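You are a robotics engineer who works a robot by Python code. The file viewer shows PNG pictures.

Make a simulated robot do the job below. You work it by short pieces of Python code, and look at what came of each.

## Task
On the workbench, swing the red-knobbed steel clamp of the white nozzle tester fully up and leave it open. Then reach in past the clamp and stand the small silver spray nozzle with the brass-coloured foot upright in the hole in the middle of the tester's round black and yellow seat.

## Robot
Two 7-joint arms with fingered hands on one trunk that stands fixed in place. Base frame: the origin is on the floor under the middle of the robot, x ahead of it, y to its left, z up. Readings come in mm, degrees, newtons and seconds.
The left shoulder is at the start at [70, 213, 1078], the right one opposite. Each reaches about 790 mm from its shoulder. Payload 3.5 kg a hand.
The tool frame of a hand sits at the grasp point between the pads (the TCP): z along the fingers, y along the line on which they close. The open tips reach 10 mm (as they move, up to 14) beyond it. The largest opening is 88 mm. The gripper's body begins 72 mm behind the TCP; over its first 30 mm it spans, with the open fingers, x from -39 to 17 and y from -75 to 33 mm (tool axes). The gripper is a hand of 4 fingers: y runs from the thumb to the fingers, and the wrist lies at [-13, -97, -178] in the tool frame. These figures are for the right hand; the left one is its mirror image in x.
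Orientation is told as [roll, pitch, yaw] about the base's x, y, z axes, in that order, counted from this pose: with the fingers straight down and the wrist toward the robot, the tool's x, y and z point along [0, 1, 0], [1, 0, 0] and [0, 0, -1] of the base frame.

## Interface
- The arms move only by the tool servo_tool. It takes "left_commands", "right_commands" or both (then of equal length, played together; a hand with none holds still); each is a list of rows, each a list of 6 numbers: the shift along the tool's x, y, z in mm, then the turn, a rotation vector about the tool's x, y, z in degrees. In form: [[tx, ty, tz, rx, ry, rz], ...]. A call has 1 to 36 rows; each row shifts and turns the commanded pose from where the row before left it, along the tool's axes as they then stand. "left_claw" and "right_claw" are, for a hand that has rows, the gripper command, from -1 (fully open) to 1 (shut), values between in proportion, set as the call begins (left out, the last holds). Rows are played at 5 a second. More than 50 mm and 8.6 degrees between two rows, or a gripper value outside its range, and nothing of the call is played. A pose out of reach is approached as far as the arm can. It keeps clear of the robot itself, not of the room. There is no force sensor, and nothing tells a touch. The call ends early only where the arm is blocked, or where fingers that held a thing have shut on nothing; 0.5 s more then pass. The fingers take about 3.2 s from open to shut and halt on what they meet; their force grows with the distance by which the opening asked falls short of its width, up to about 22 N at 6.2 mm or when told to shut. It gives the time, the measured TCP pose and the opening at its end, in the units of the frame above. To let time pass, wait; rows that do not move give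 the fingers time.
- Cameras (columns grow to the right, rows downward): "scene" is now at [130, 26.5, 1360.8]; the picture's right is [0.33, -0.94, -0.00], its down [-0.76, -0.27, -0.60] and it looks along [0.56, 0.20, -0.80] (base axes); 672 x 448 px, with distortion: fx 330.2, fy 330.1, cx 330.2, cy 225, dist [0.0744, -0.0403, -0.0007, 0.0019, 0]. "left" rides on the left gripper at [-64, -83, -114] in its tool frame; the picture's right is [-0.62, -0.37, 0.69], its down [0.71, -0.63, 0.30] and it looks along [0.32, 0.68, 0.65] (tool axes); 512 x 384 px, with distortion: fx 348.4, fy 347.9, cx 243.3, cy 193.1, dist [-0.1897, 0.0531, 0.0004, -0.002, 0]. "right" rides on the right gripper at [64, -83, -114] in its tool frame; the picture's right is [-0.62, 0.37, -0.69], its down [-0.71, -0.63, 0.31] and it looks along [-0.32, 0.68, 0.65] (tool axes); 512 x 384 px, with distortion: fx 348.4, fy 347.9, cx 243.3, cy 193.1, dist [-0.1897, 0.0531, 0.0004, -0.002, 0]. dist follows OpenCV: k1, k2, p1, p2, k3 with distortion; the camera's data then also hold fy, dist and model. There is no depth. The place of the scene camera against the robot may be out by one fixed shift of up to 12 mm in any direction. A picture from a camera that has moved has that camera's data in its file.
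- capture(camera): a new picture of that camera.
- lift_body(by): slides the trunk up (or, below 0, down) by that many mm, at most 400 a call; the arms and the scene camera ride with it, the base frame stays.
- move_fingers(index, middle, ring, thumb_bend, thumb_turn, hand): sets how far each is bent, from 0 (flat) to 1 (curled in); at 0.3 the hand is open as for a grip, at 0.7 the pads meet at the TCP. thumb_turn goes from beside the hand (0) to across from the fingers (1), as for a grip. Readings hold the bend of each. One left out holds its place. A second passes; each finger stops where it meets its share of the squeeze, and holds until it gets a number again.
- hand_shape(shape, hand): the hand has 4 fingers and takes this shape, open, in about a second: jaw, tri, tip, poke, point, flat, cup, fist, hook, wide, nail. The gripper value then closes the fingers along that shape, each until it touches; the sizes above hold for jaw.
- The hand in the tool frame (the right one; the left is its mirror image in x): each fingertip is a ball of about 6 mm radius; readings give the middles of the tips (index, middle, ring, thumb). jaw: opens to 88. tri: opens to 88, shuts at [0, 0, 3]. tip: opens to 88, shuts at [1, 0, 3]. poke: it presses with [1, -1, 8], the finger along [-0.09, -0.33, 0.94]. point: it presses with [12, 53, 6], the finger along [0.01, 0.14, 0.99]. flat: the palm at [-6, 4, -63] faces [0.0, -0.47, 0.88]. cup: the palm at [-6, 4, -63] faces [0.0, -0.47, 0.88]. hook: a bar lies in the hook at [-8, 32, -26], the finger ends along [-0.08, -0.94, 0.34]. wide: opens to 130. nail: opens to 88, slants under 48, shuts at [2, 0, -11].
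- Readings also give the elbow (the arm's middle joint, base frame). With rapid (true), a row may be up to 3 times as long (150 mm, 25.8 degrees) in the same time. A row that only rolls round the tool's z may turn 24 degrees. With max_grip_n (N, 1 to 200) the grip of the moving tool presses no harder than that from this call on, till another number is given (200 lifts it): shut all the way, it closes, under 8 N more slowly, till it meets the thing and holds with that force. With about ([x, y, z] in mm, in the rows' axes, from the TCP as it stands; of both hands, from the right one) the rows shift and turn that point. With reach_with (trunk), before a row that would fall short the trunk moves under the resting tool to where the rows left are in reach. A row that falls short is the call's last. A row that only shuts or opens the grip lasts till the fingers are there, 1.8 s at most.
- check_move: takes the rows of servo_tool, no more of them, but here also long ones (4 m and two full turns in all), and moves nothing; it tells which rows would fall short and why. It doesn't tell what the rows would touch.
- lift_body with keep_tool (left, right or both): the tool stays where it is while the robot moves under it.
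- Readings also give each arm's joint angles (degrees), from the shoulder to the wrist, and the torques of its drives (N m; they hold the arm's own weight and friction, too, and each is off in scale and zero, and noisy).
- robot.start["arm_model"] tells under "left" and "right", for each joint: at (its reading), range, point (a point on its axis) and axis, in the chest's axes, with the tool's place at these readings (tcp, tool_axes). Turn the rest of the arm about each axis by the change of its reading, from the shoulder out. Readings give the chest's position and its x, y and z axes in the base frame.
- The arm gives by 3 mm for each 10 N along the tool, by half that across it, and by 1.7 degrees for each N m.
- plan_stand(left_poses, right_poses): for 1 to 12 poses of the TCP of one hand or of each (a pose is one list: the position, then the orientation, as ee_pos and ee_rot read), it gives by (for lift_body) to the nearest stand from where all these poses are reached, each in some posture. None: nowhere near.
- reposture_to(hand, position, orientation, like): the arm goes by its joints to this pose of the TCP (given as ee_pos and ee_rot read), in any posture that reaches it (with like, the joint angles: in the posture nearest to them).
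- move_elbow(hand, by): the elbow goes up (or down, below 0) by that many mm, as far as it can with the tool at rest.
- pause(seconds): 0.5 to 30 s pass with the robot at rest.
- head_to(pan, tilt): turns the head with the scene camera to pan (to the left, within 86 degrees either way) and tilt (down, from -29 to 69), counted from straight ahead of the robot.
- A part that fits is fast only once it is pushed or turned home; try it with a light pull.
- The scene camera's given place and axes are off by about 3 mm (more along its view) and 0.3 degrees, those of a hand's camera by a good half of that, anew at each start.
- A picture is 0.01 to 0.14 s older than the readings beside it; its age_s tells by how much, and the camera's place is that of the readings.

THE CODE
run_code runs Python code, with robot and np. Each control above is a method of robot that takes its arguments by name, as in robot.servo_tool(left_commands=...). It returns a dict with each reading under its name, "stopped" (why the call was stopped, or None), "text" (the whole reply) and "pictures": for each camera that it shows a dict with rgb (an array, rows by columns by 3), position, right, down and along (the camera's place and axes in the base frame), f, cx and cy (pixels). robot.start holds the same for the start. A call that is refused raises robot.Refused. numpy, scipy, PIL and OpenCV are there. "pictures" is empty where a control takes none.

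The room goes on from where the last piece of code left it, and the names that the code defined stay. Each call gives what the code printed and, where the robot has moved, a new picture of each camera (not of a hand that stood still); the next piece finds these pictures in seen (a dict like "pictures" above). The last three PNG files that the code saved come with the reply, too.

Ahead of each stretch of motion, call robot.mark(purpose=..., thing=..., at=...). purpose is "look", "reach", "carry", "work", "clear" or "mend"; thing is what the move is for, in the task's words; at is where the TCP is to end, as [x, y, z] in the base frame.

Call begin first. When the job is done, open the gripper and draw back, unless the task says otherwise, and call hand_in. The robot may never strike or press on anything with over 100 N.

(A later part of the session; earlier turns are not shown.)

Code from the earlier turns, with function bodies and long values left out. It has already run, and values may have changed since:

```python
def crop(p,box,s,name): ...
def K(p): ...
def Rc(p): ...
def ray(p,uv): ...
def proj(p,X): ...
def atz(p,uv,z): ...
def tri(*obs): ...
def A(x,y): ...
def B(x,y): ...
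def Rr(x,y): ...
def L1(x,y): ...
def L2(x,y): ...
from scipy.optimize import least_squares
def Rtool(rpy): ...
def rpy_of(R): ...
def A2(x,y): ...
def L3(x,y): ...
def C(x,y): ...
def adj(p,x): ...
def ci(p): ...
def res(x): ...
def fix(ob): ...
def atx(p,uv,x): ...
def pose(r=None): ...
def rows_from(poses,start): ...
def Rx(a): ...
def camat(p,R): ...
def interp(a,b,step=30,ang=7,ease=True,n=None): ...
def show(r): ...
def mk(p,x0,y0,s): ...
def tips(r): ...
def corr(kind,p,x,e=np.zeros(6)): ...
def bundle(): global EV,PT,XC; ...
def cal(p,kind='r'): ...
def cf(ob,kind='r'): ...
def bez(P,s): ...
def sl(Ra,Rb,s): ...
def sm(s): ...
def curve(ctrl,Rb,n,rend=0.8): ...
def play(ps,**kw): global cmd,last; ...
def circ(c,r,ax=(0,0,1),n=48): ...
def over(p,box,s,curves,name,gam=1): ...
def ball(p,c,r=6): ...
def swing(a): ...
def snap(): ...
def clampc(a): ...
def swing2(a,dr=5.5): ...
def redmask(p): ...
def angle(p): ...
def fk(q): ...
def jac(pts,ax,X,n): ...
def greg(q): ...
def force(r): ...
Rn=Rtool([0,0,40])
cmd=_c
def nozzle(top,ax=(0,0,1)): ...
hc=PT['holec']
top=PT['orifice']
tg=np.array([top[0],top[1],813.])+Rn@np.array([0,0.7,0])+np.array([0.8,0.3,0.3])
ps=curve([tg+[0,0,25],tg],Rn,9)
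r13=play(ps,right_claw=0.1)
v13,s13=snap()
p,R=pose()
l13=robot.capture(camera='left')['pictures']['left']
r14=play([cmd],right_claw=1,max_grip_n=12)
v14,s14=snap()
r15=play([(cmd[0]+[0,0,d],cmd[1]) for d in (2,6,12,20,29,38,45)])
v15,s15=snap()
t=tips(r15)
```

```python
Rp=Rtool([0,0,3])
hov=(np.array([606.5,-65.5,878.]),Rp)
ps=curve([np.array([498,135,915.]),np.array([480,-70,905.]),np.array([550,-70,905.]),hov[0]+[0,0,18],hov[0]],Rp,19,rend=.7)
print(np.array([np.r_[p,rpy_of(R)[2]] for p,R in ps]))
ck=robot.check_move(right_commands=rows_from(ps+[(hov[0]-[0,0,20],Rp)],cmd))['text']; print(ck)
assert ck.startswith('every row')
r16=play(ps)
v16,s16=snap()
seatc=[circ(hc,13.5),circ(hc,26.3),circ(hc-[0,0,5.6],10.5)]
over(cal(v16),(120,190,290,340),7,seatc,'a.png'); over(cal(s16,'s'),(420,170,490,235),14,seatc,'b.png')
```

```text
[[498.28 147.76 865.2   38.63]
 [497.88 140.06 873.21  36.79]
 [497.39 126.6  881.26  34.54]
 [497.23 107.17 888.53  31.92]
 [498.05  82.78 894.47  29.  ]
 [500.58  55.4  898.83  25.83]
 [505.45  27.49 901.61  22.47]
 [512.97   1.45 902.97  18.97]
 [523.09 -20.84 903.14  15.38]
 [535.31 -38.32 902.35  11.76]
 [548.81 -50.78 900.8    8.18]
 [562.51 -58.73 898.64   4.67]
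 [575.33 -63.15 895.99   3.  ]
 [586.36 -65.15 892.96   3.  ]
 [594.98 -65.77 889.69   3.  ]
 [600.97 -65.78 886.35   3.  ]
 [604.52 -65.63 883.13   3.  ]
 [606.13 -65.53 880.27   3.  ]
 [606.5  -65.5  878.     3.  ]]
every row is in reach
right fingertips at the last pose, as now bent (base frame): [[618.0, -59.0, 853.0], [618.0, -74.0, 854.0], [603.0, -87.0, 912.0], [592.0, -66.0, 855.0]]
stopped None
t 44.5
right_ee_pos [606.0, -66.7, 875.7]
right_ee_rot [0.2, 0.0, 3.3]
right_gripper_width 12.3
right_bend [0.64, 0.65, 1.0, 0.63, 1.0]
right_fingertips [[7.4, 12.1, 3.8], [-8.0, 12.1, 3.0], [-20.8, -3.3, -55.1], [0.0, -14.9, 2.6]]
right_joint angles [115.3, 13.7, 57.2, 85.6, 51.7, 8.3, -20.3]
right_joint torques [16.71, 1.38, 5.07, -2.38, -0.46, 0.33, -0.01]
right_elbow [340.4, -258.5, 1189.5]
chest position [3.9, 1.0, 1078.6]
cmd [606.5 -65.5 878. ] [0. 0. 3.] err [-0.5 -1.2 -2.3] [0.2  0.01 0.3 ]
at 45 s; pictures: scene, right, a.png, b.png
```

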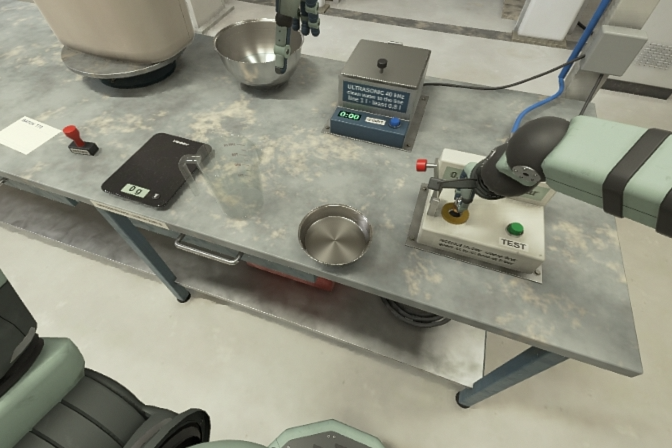

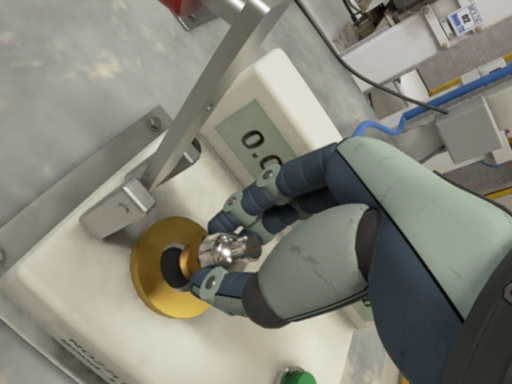

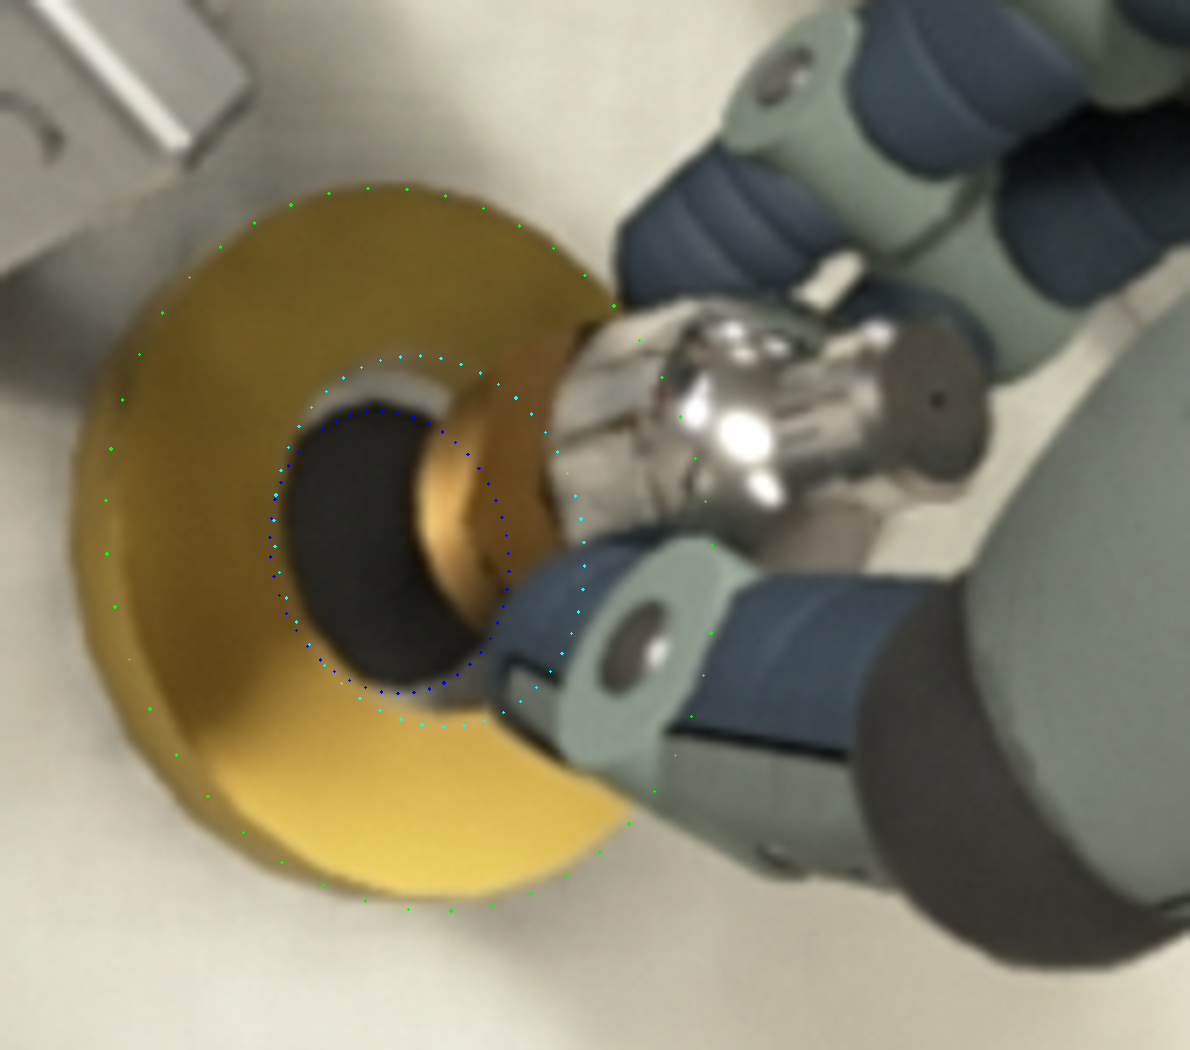

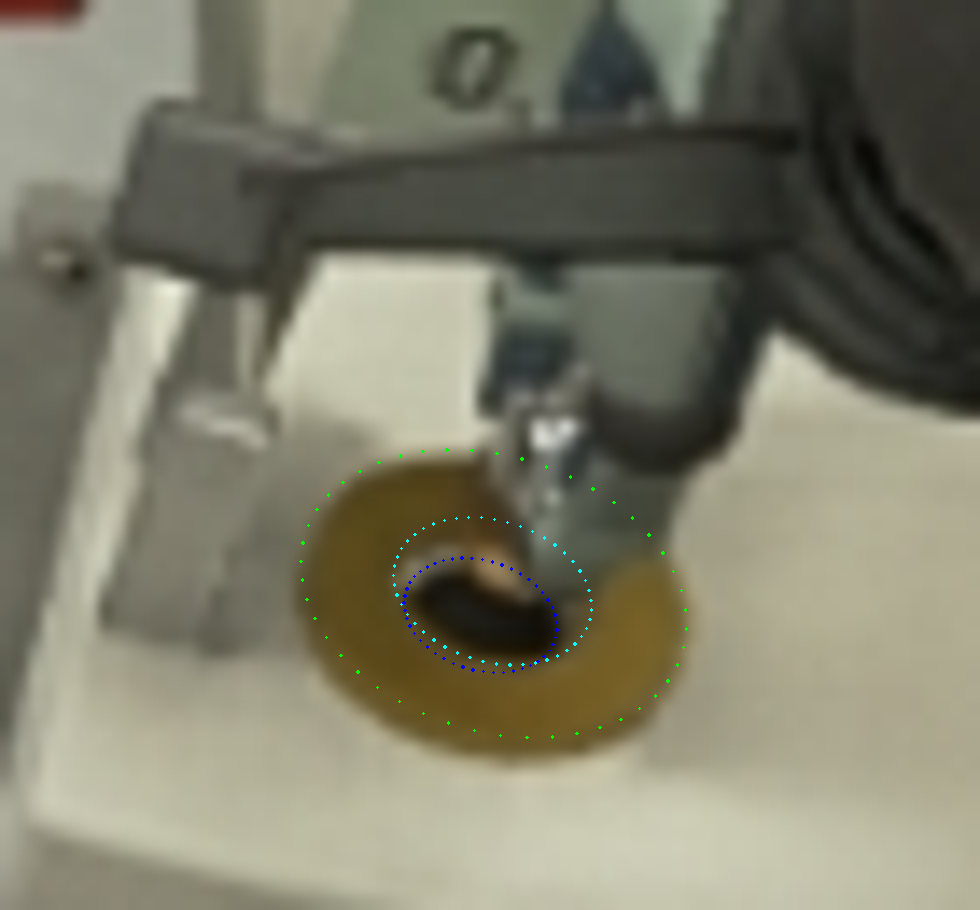

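```python
X16=mk(v16,120,190,7); p,R=pose()
X13=mk(v13,140,180,7); X14=mk(v14,140,180,7)
print('orifice before/after grip',atz(*cf(X13(773,478)),831),atz(*cf(X14(801,455)),831))
tp=atz(*cf(X16(938,400)),p[2]+17.8); print('top',tp,R.T@(tp-p))
def fitc(obs,z,r=None):
    P=np.array([atz(*cf(o_),z)[:2] for o_ in obs])
    o_=least_squares(lambda x:np.linalg.norm(P-x[:2],axis=1)-(r or x[2]),np.r_[P.mean(0)+[3,-3],10]); return o_.x,np.abs(o_.fun).max()
foot=[X16(440,418),X16(424,448),X16(416,495),X16(424,545),X16(448,592),X16(478,628)]
print('foot',fitc(foot,p[2]-20.2,10.3))
print('foot13',fitc([X13(300,470),X13(272,505),X13(257,560),X13(265,615),X13(295,675),X13(345,725)],793,10.3))
print('pad',fitc([X16(380,402),X16(320,420),X16(430,415),X16(395,684),X16(450,672),X16(480,642)],840.3))
print('ring',fitc([X16(385,184),X16(500,205),X16(590,280),X16(450,895),X16(560,868),X16(620,820),X16(300,850),X16(220,785)],845.6))
over(cal(v16),(120,190,290,340),7,[circ(tp,5),circ(tp-[0,0,14],10.3),circ(tp-[0,0,38],10.3)],'a.png')
over(cal(s16,'s'),(420,170,490,235),14,[circ(tp,5),circ(tp-[0,0,14],10.3),circ(tp-[0,0,38],10.3)],'b.png')
print(force(r16))
```

```text
orifice before/after grip [496.11 149.74 831.  ] [499.58 151.61 831.  ]
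top [609.79 -67.64 893.5 ] [ -1.1    3.73 -17.8 ]
foot (array([609.17, -66.85,  10.  ]), np.float64(0.17747801998688573))
foot13 (array([496.15, 149.91,  10.  ]), np.float64(0.2384866282175988))
pad (array([607.73, -65.03,  10.51]), np.float64(0.10041000047872828))
ring (array([608.24, -65.45,  25.92]), np.float64(0.44305007403531604))
(array([-0.1 , -0.2 ,  1.46]), array([ 0.29,  0.61, -0.17,  0.56, -0.07,  0.09, -0.02]))
at 45 s; pictures: a.png, b.png
```

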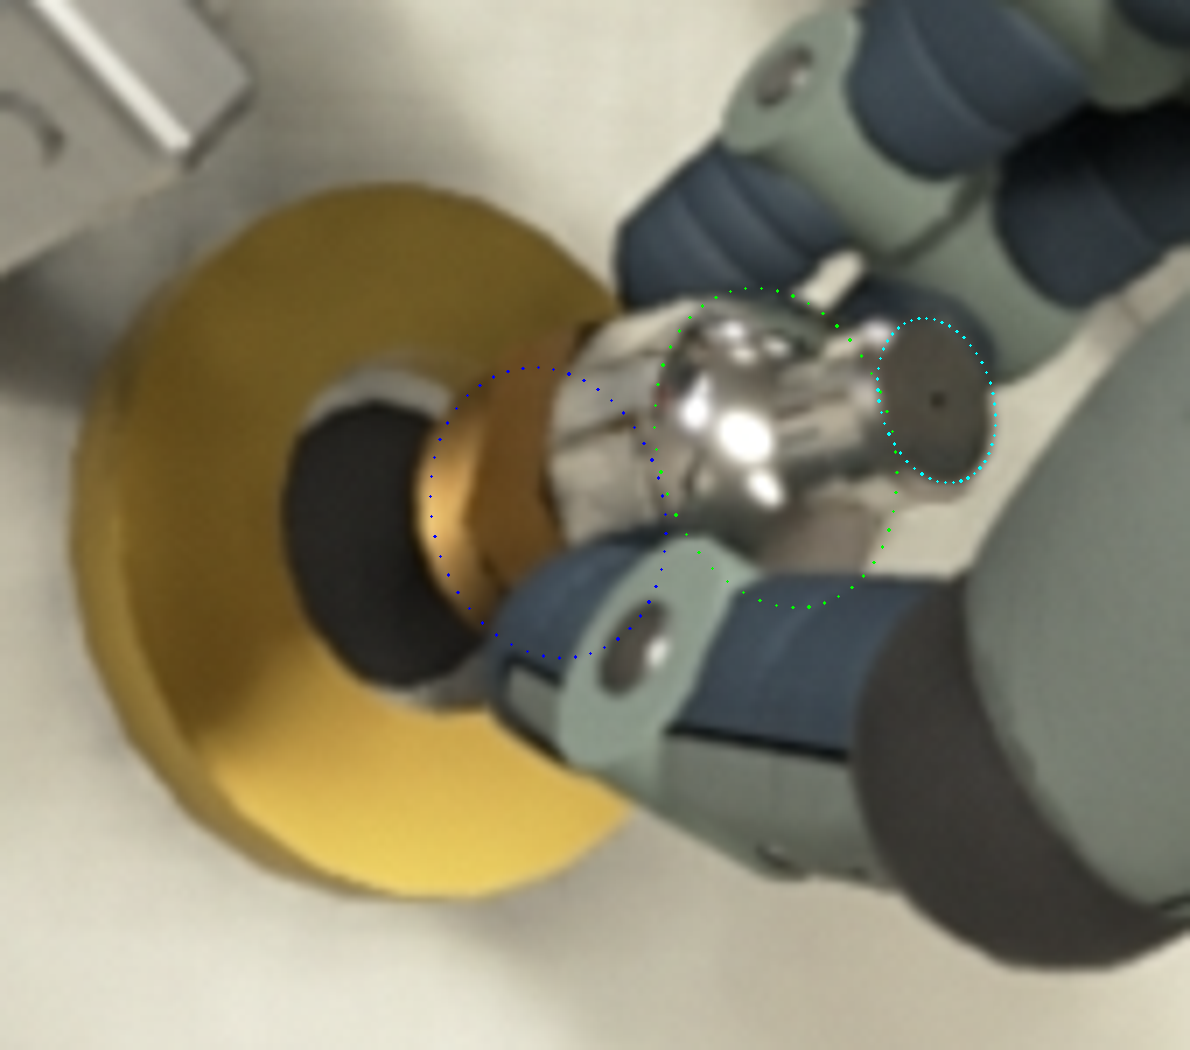

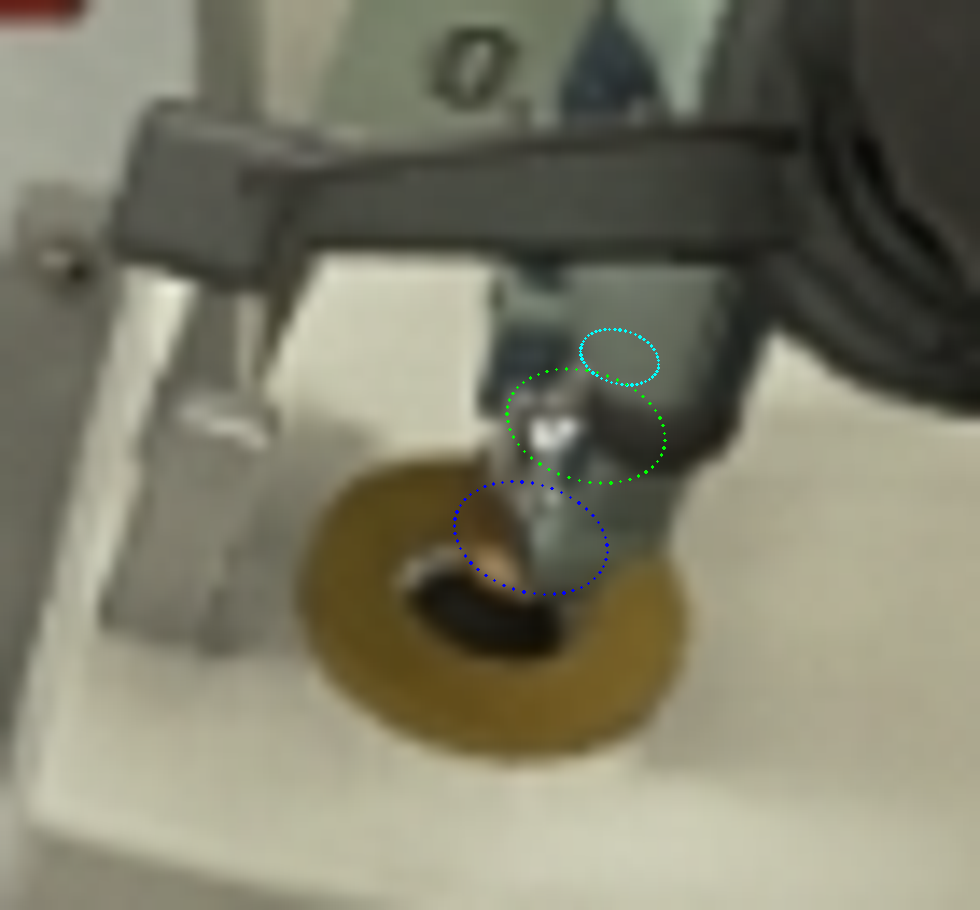

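```python
c0=cmd[0]
r17=play([(c0+np.array([-1.0*min(1,d/5),1.4*min(1,d/5),-d]),Rp) for d in (2,5,8,10.5,13,15,16.5)])
v17,s17=snap(); print(force(r17))
over(cal(v17),(120,190,290,340),7,seatc,'a.png'); crop(s17,(420,170,490,235),14,'b.png')
```

```text
stopped None
t 46.2
right_ee_pos [602.9, -65.7, 861.2]
right_ee_rot [0.2, 0.0, 3.3]
right_gripper_width 12.3
right_bend [0.64, 0.65, 1.0, 0.63, 1.0]
right_fingertips [[7.4, 12.1, 3.8], [-8.0, 12.1, 3.0], [-20.8, -3.3, -55.1], [0.0, -14.9, 2.6]]
right_joint angles [113.6, 13.4, 56.3, 85.9, 50.4, 10.0, -19.9]
right_joint torques [15.92, 0.75, 4.87, -2.18, -0.55, 0.45, 0.01]
right_elbow [344.4, -258.1, 1182.0]
chest position [3.9, 1.0, 1078.6]
cmd [605.5 -64.1 861.5] [0. 0. 3.] err [-2.6 -1.6 -0.3] [0.2  0.01 0.3 ]
(array([ 1.41,  0.47, -0.59]), array([ 0.21,  0.19, -0.1 ,  0.68, -0.03,  0.17, -0.02]))
at 46 s; pictures: scene, right, a.png, b.png
```

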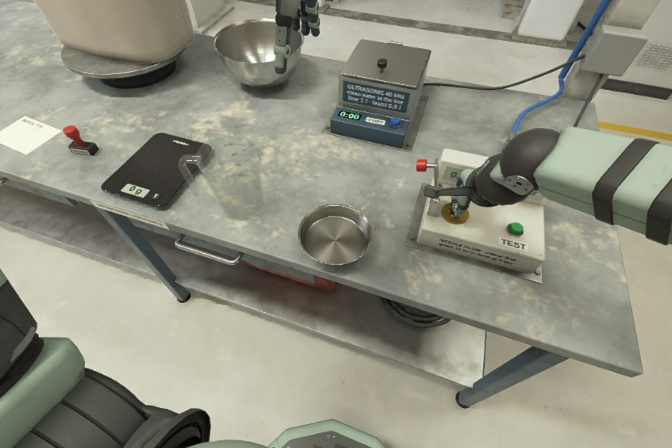

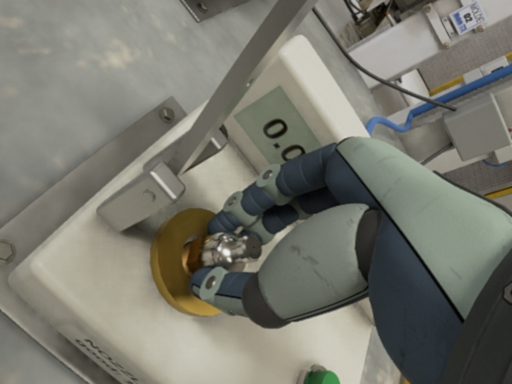

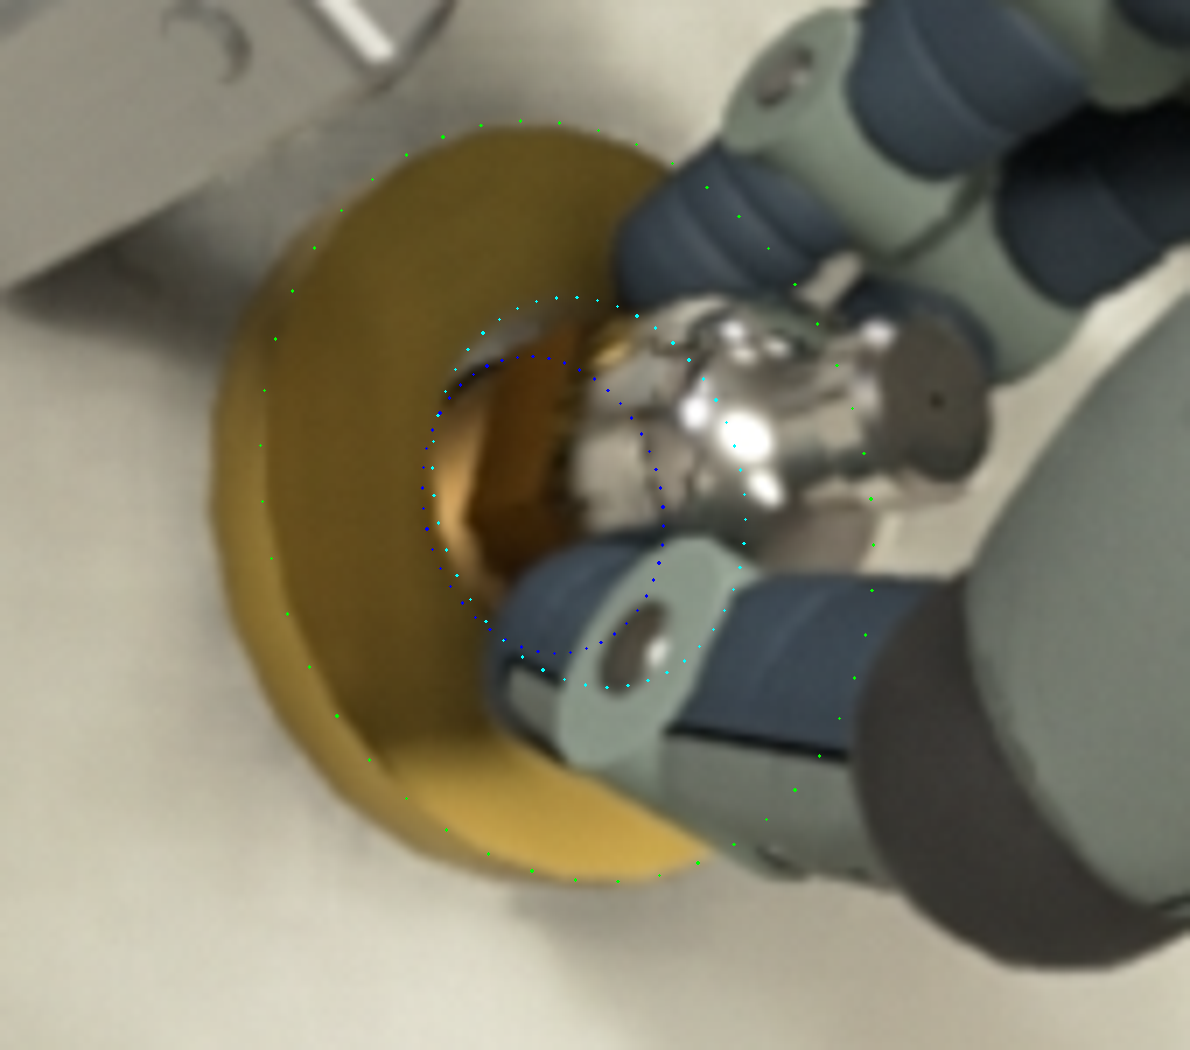

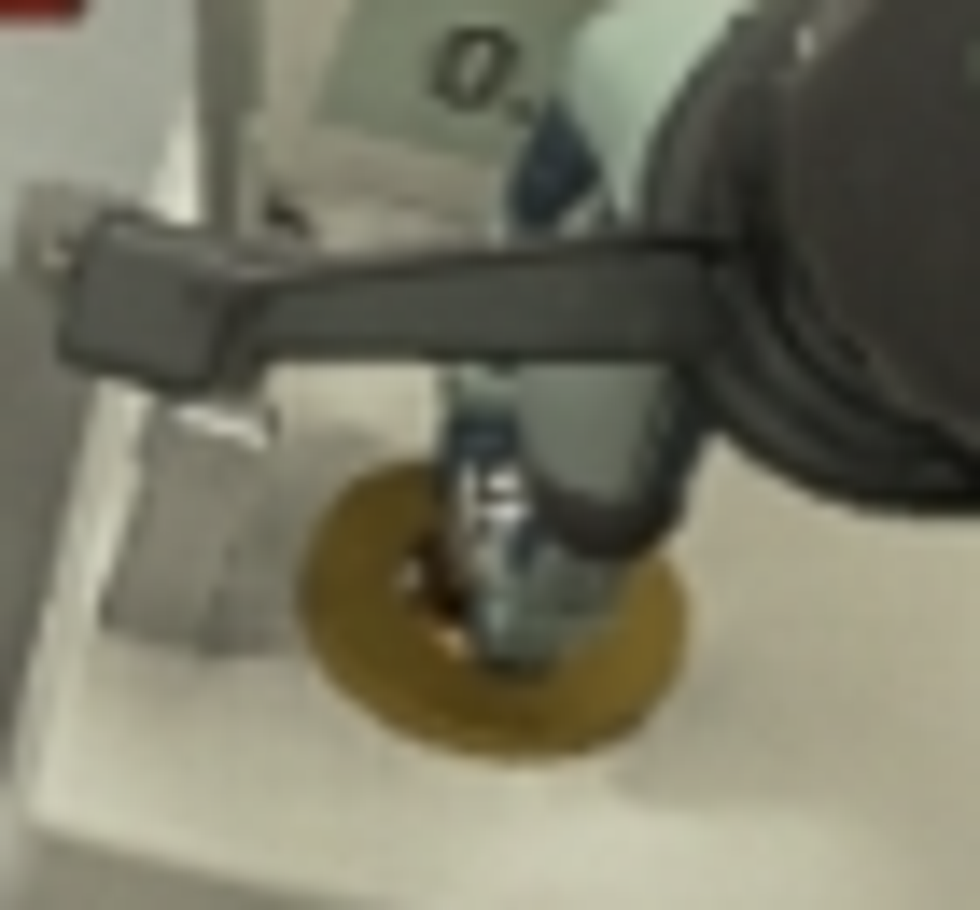

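```python
r18=play([(cmd[0]+[0.9,0,-1.3],Rp)]); print(force(r18))
end=(np.array([535.,-150,985]),Rp)
robot.mark(purpose='clear',thing='small silver spray nozzle',at=[535,-150,985])
c0=cmd[0]
ps=[cmd]*6+curve([c0+[0,0,50],c0+[0,0,75],c0+[-15,-25,105],end[0]],Rp,13)
r19=play(ps,right_claw=0.05)
v19,s19=snap()
crop(s19,(400,145,540,255),8,'a.png'); crop(v19,(0,80,256,300),5,'b.png')
print(angle(cal(v19)),angle(cal(s19,'s')))
```

```text
stopped None
t 46.9
right_ee_pos [606.1, -65.0, 860.6]
right_ee_rot [0.2, 0.0, 3.3]
right_gripper_width 12.4
right_bend [0.64, 0.65, 1.0, 0.63, 1.0]
right_fingertips [[7.4, 12.1, 3.8], [-8.0, 12.1, 3.0], [-20.8, -3.3, -55.1], [0.0, -14.9, 2.6]]
right_joint angles [113.4, 13.2, 56.3, 85.4, 50.3, 10.0, -20.1]
right_joint torques [16.54, 0.65, 4.92, -2.1, -0.5, 0.43, 0.04]
right_elbow [346.9, -256.1, 1178.0]
chest position [3.9, 1.0, 1078.6]
cmd [606.4 -64.1 860.2] [0. 0. 3.] err [-0.3 -0.9  0.4] [0.2  0.01 0.3 ]
(array([0.62, 0.21, 0.48]), array([ 0.39,  0.02, -0.21,  0.73, -0.03,  0.18,  0.02]))
stopped None
t 52.5
right_ee_pos [534.8, -153.0, 983.5]
right_ee_rot [0.2, 0.0, 3.3]
right_gripper_width 39.9
right_bend [0.51, 0.51, 0.95, 0.53, 1.0]
right_fingertips [[7.7, 27.2, 4.1], [-7.1, 26.3, 4.0], [-20.8, -6.3, -46.5], [0.1, -26.9, 2.4]]
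right_joint angles [133.6, 34.0, 61.5, 108.1, 62.7, 1.7, -20.3]
right_joint torques [12.11, -1.97, 5.15, -2.82, -0.44, 0.29, -0.01]
right_elbow [263.8, -357.1, 1247.8]
chest position [3.7, 0.8, 1078.2]
cmd [ 535. -150.  985.] [0. 0. 3.] err [-0.2 -3.  -1.5] [0.2  0.01 0.3 ]
(np.float64(0.0), np.float64(129.5)) (np.float64(0.7571428571428571), np.float64(103.5))
at 52 s; pictures: scene, right, a.png, b.png
```

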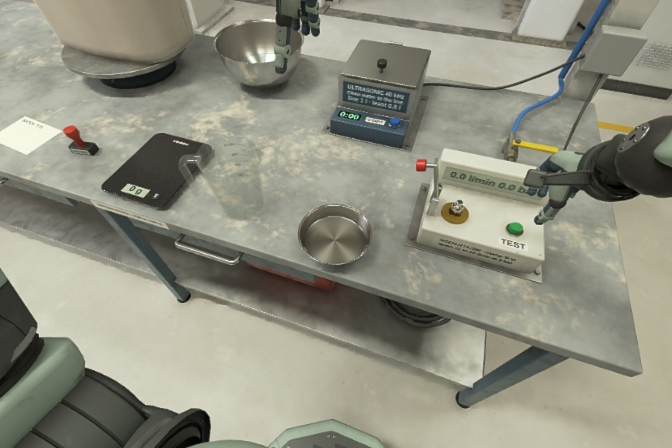

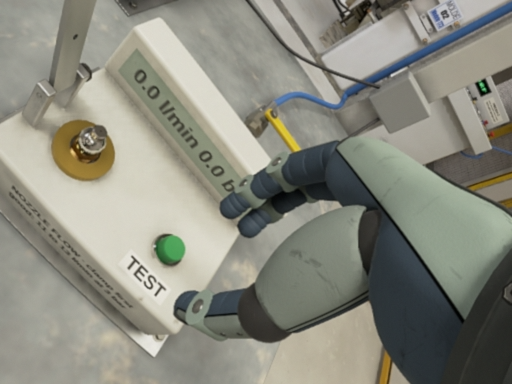

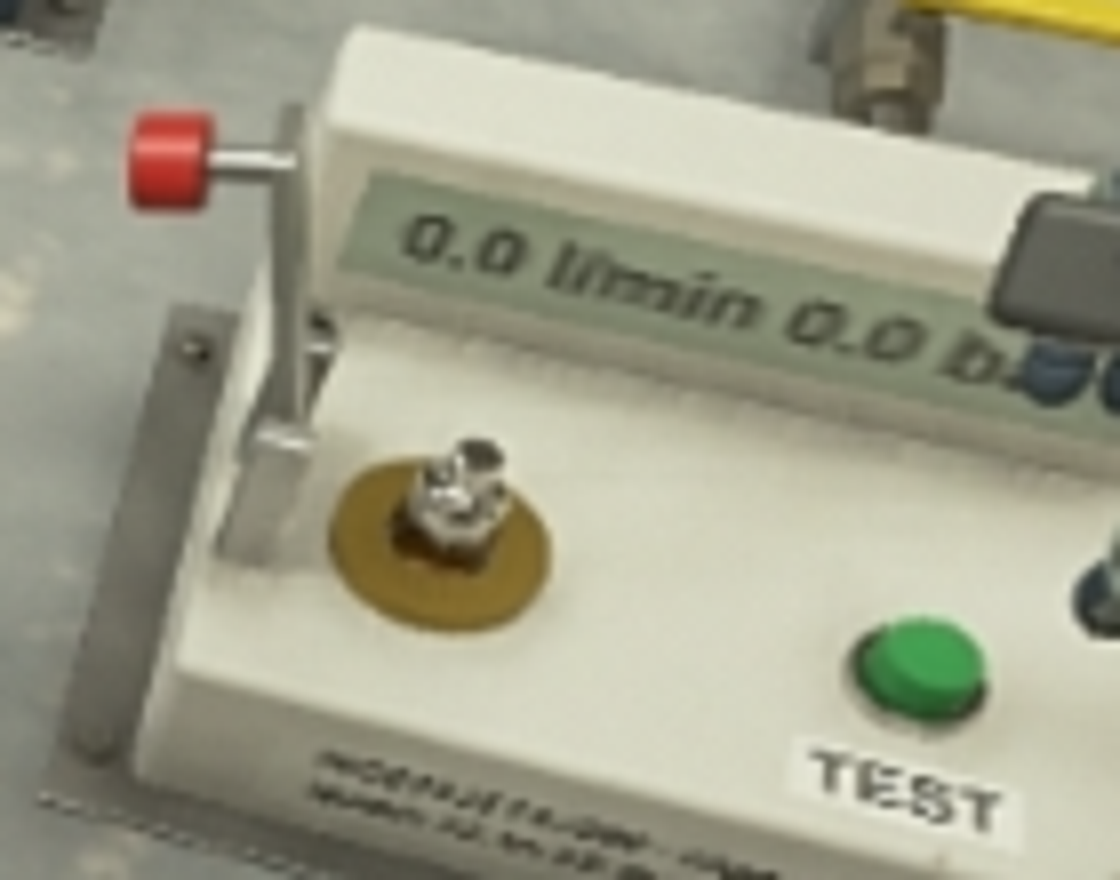

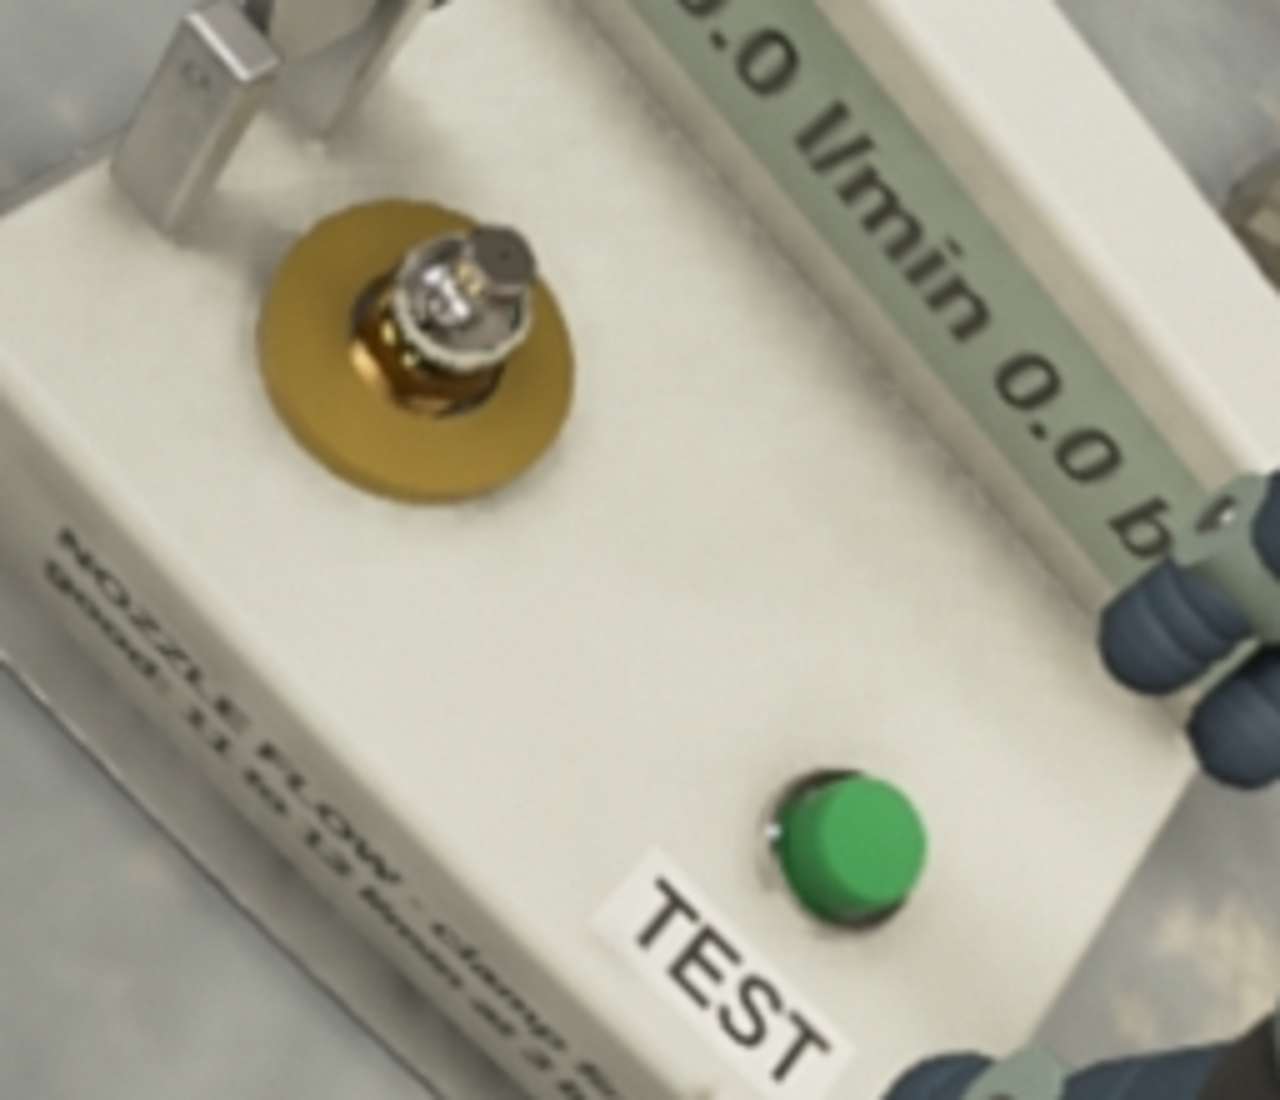

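```python
Ya=mk(s19,400,145,8); Yb=mk(v19,0,80,5)
print('tip',tri(cf(Ya(481,456),'s'),cf(Yb(504,257))))
print('seat',tri(cf(Ya(443,538),'s'),cf(Yb(421,346))))
```

```text
tip (array([605.1, -65. , 879.9]), [0.9, 0.9])
seat (array([602.7, -65.1, 851.1]), [0.6, 0.6])
at 52 s; pictures: none, as the robot has not moved
```

```python
tp=np.array([hc[0],hc[1],878.3])
cc=seatc[:2]+[circ(tp,5),circ(tp-[0,0,15],10.3)]
over(cal(v19),(45,110,125,190),12,cc,'a.png'); over(cal(s19,'s'),(435,190,475,230),20,cc,'b.png')
```

```text
at 52 s; pictures: a.png, b.png
```

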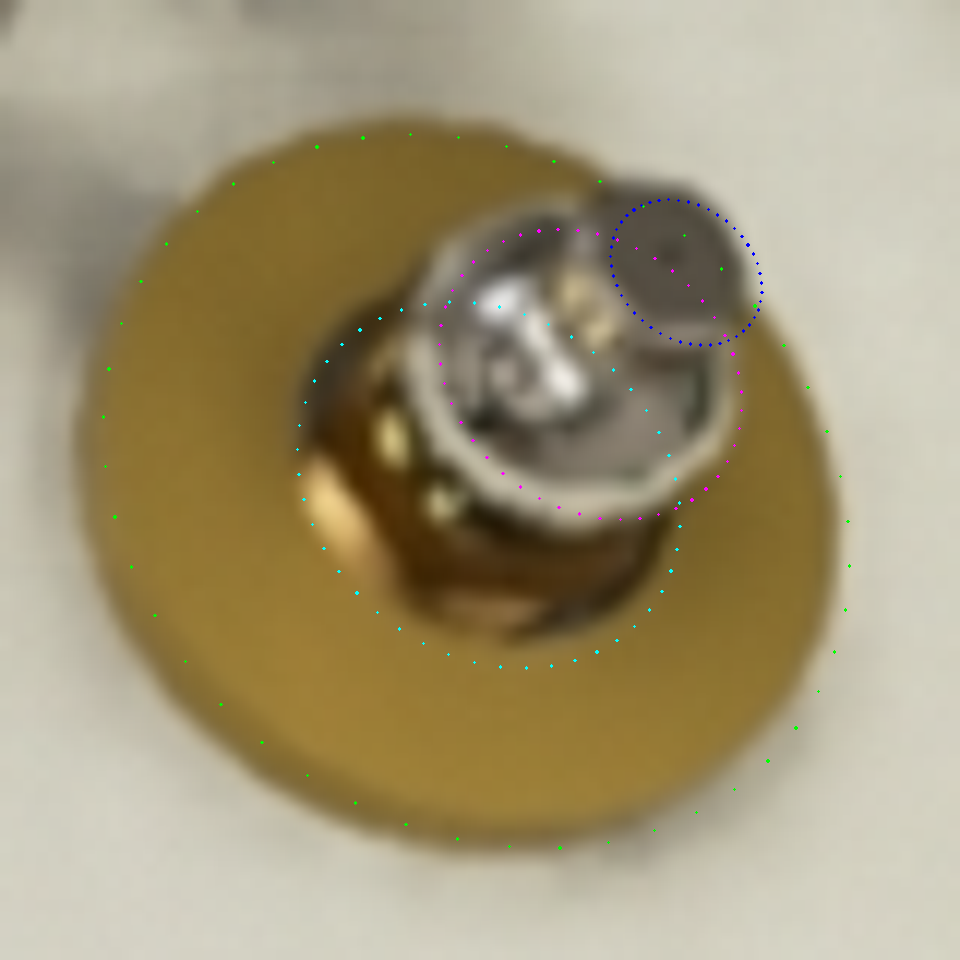

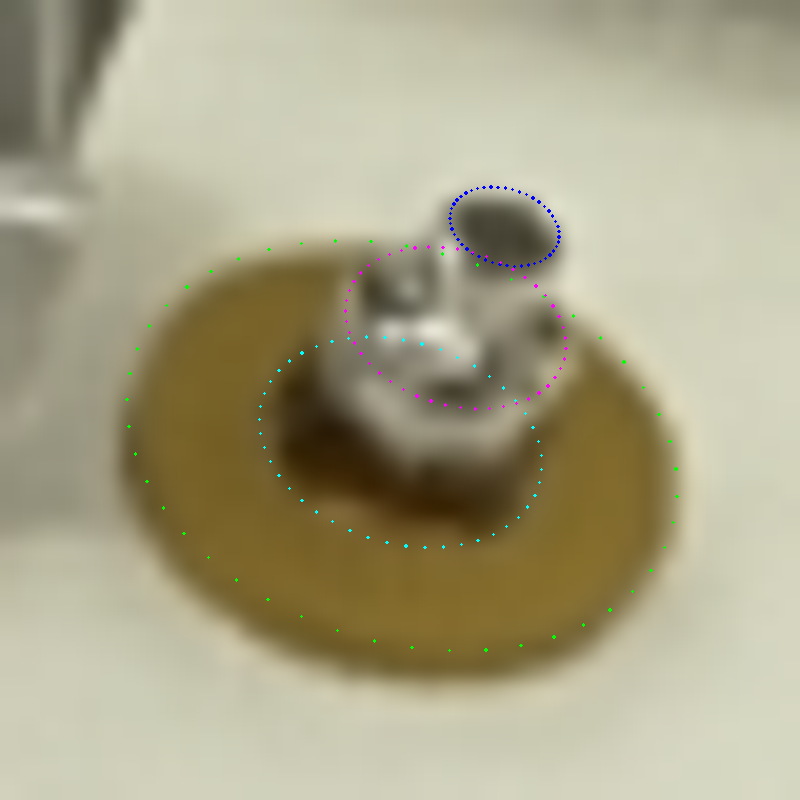

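Request:
hand_in()

```text
Handed in.
```

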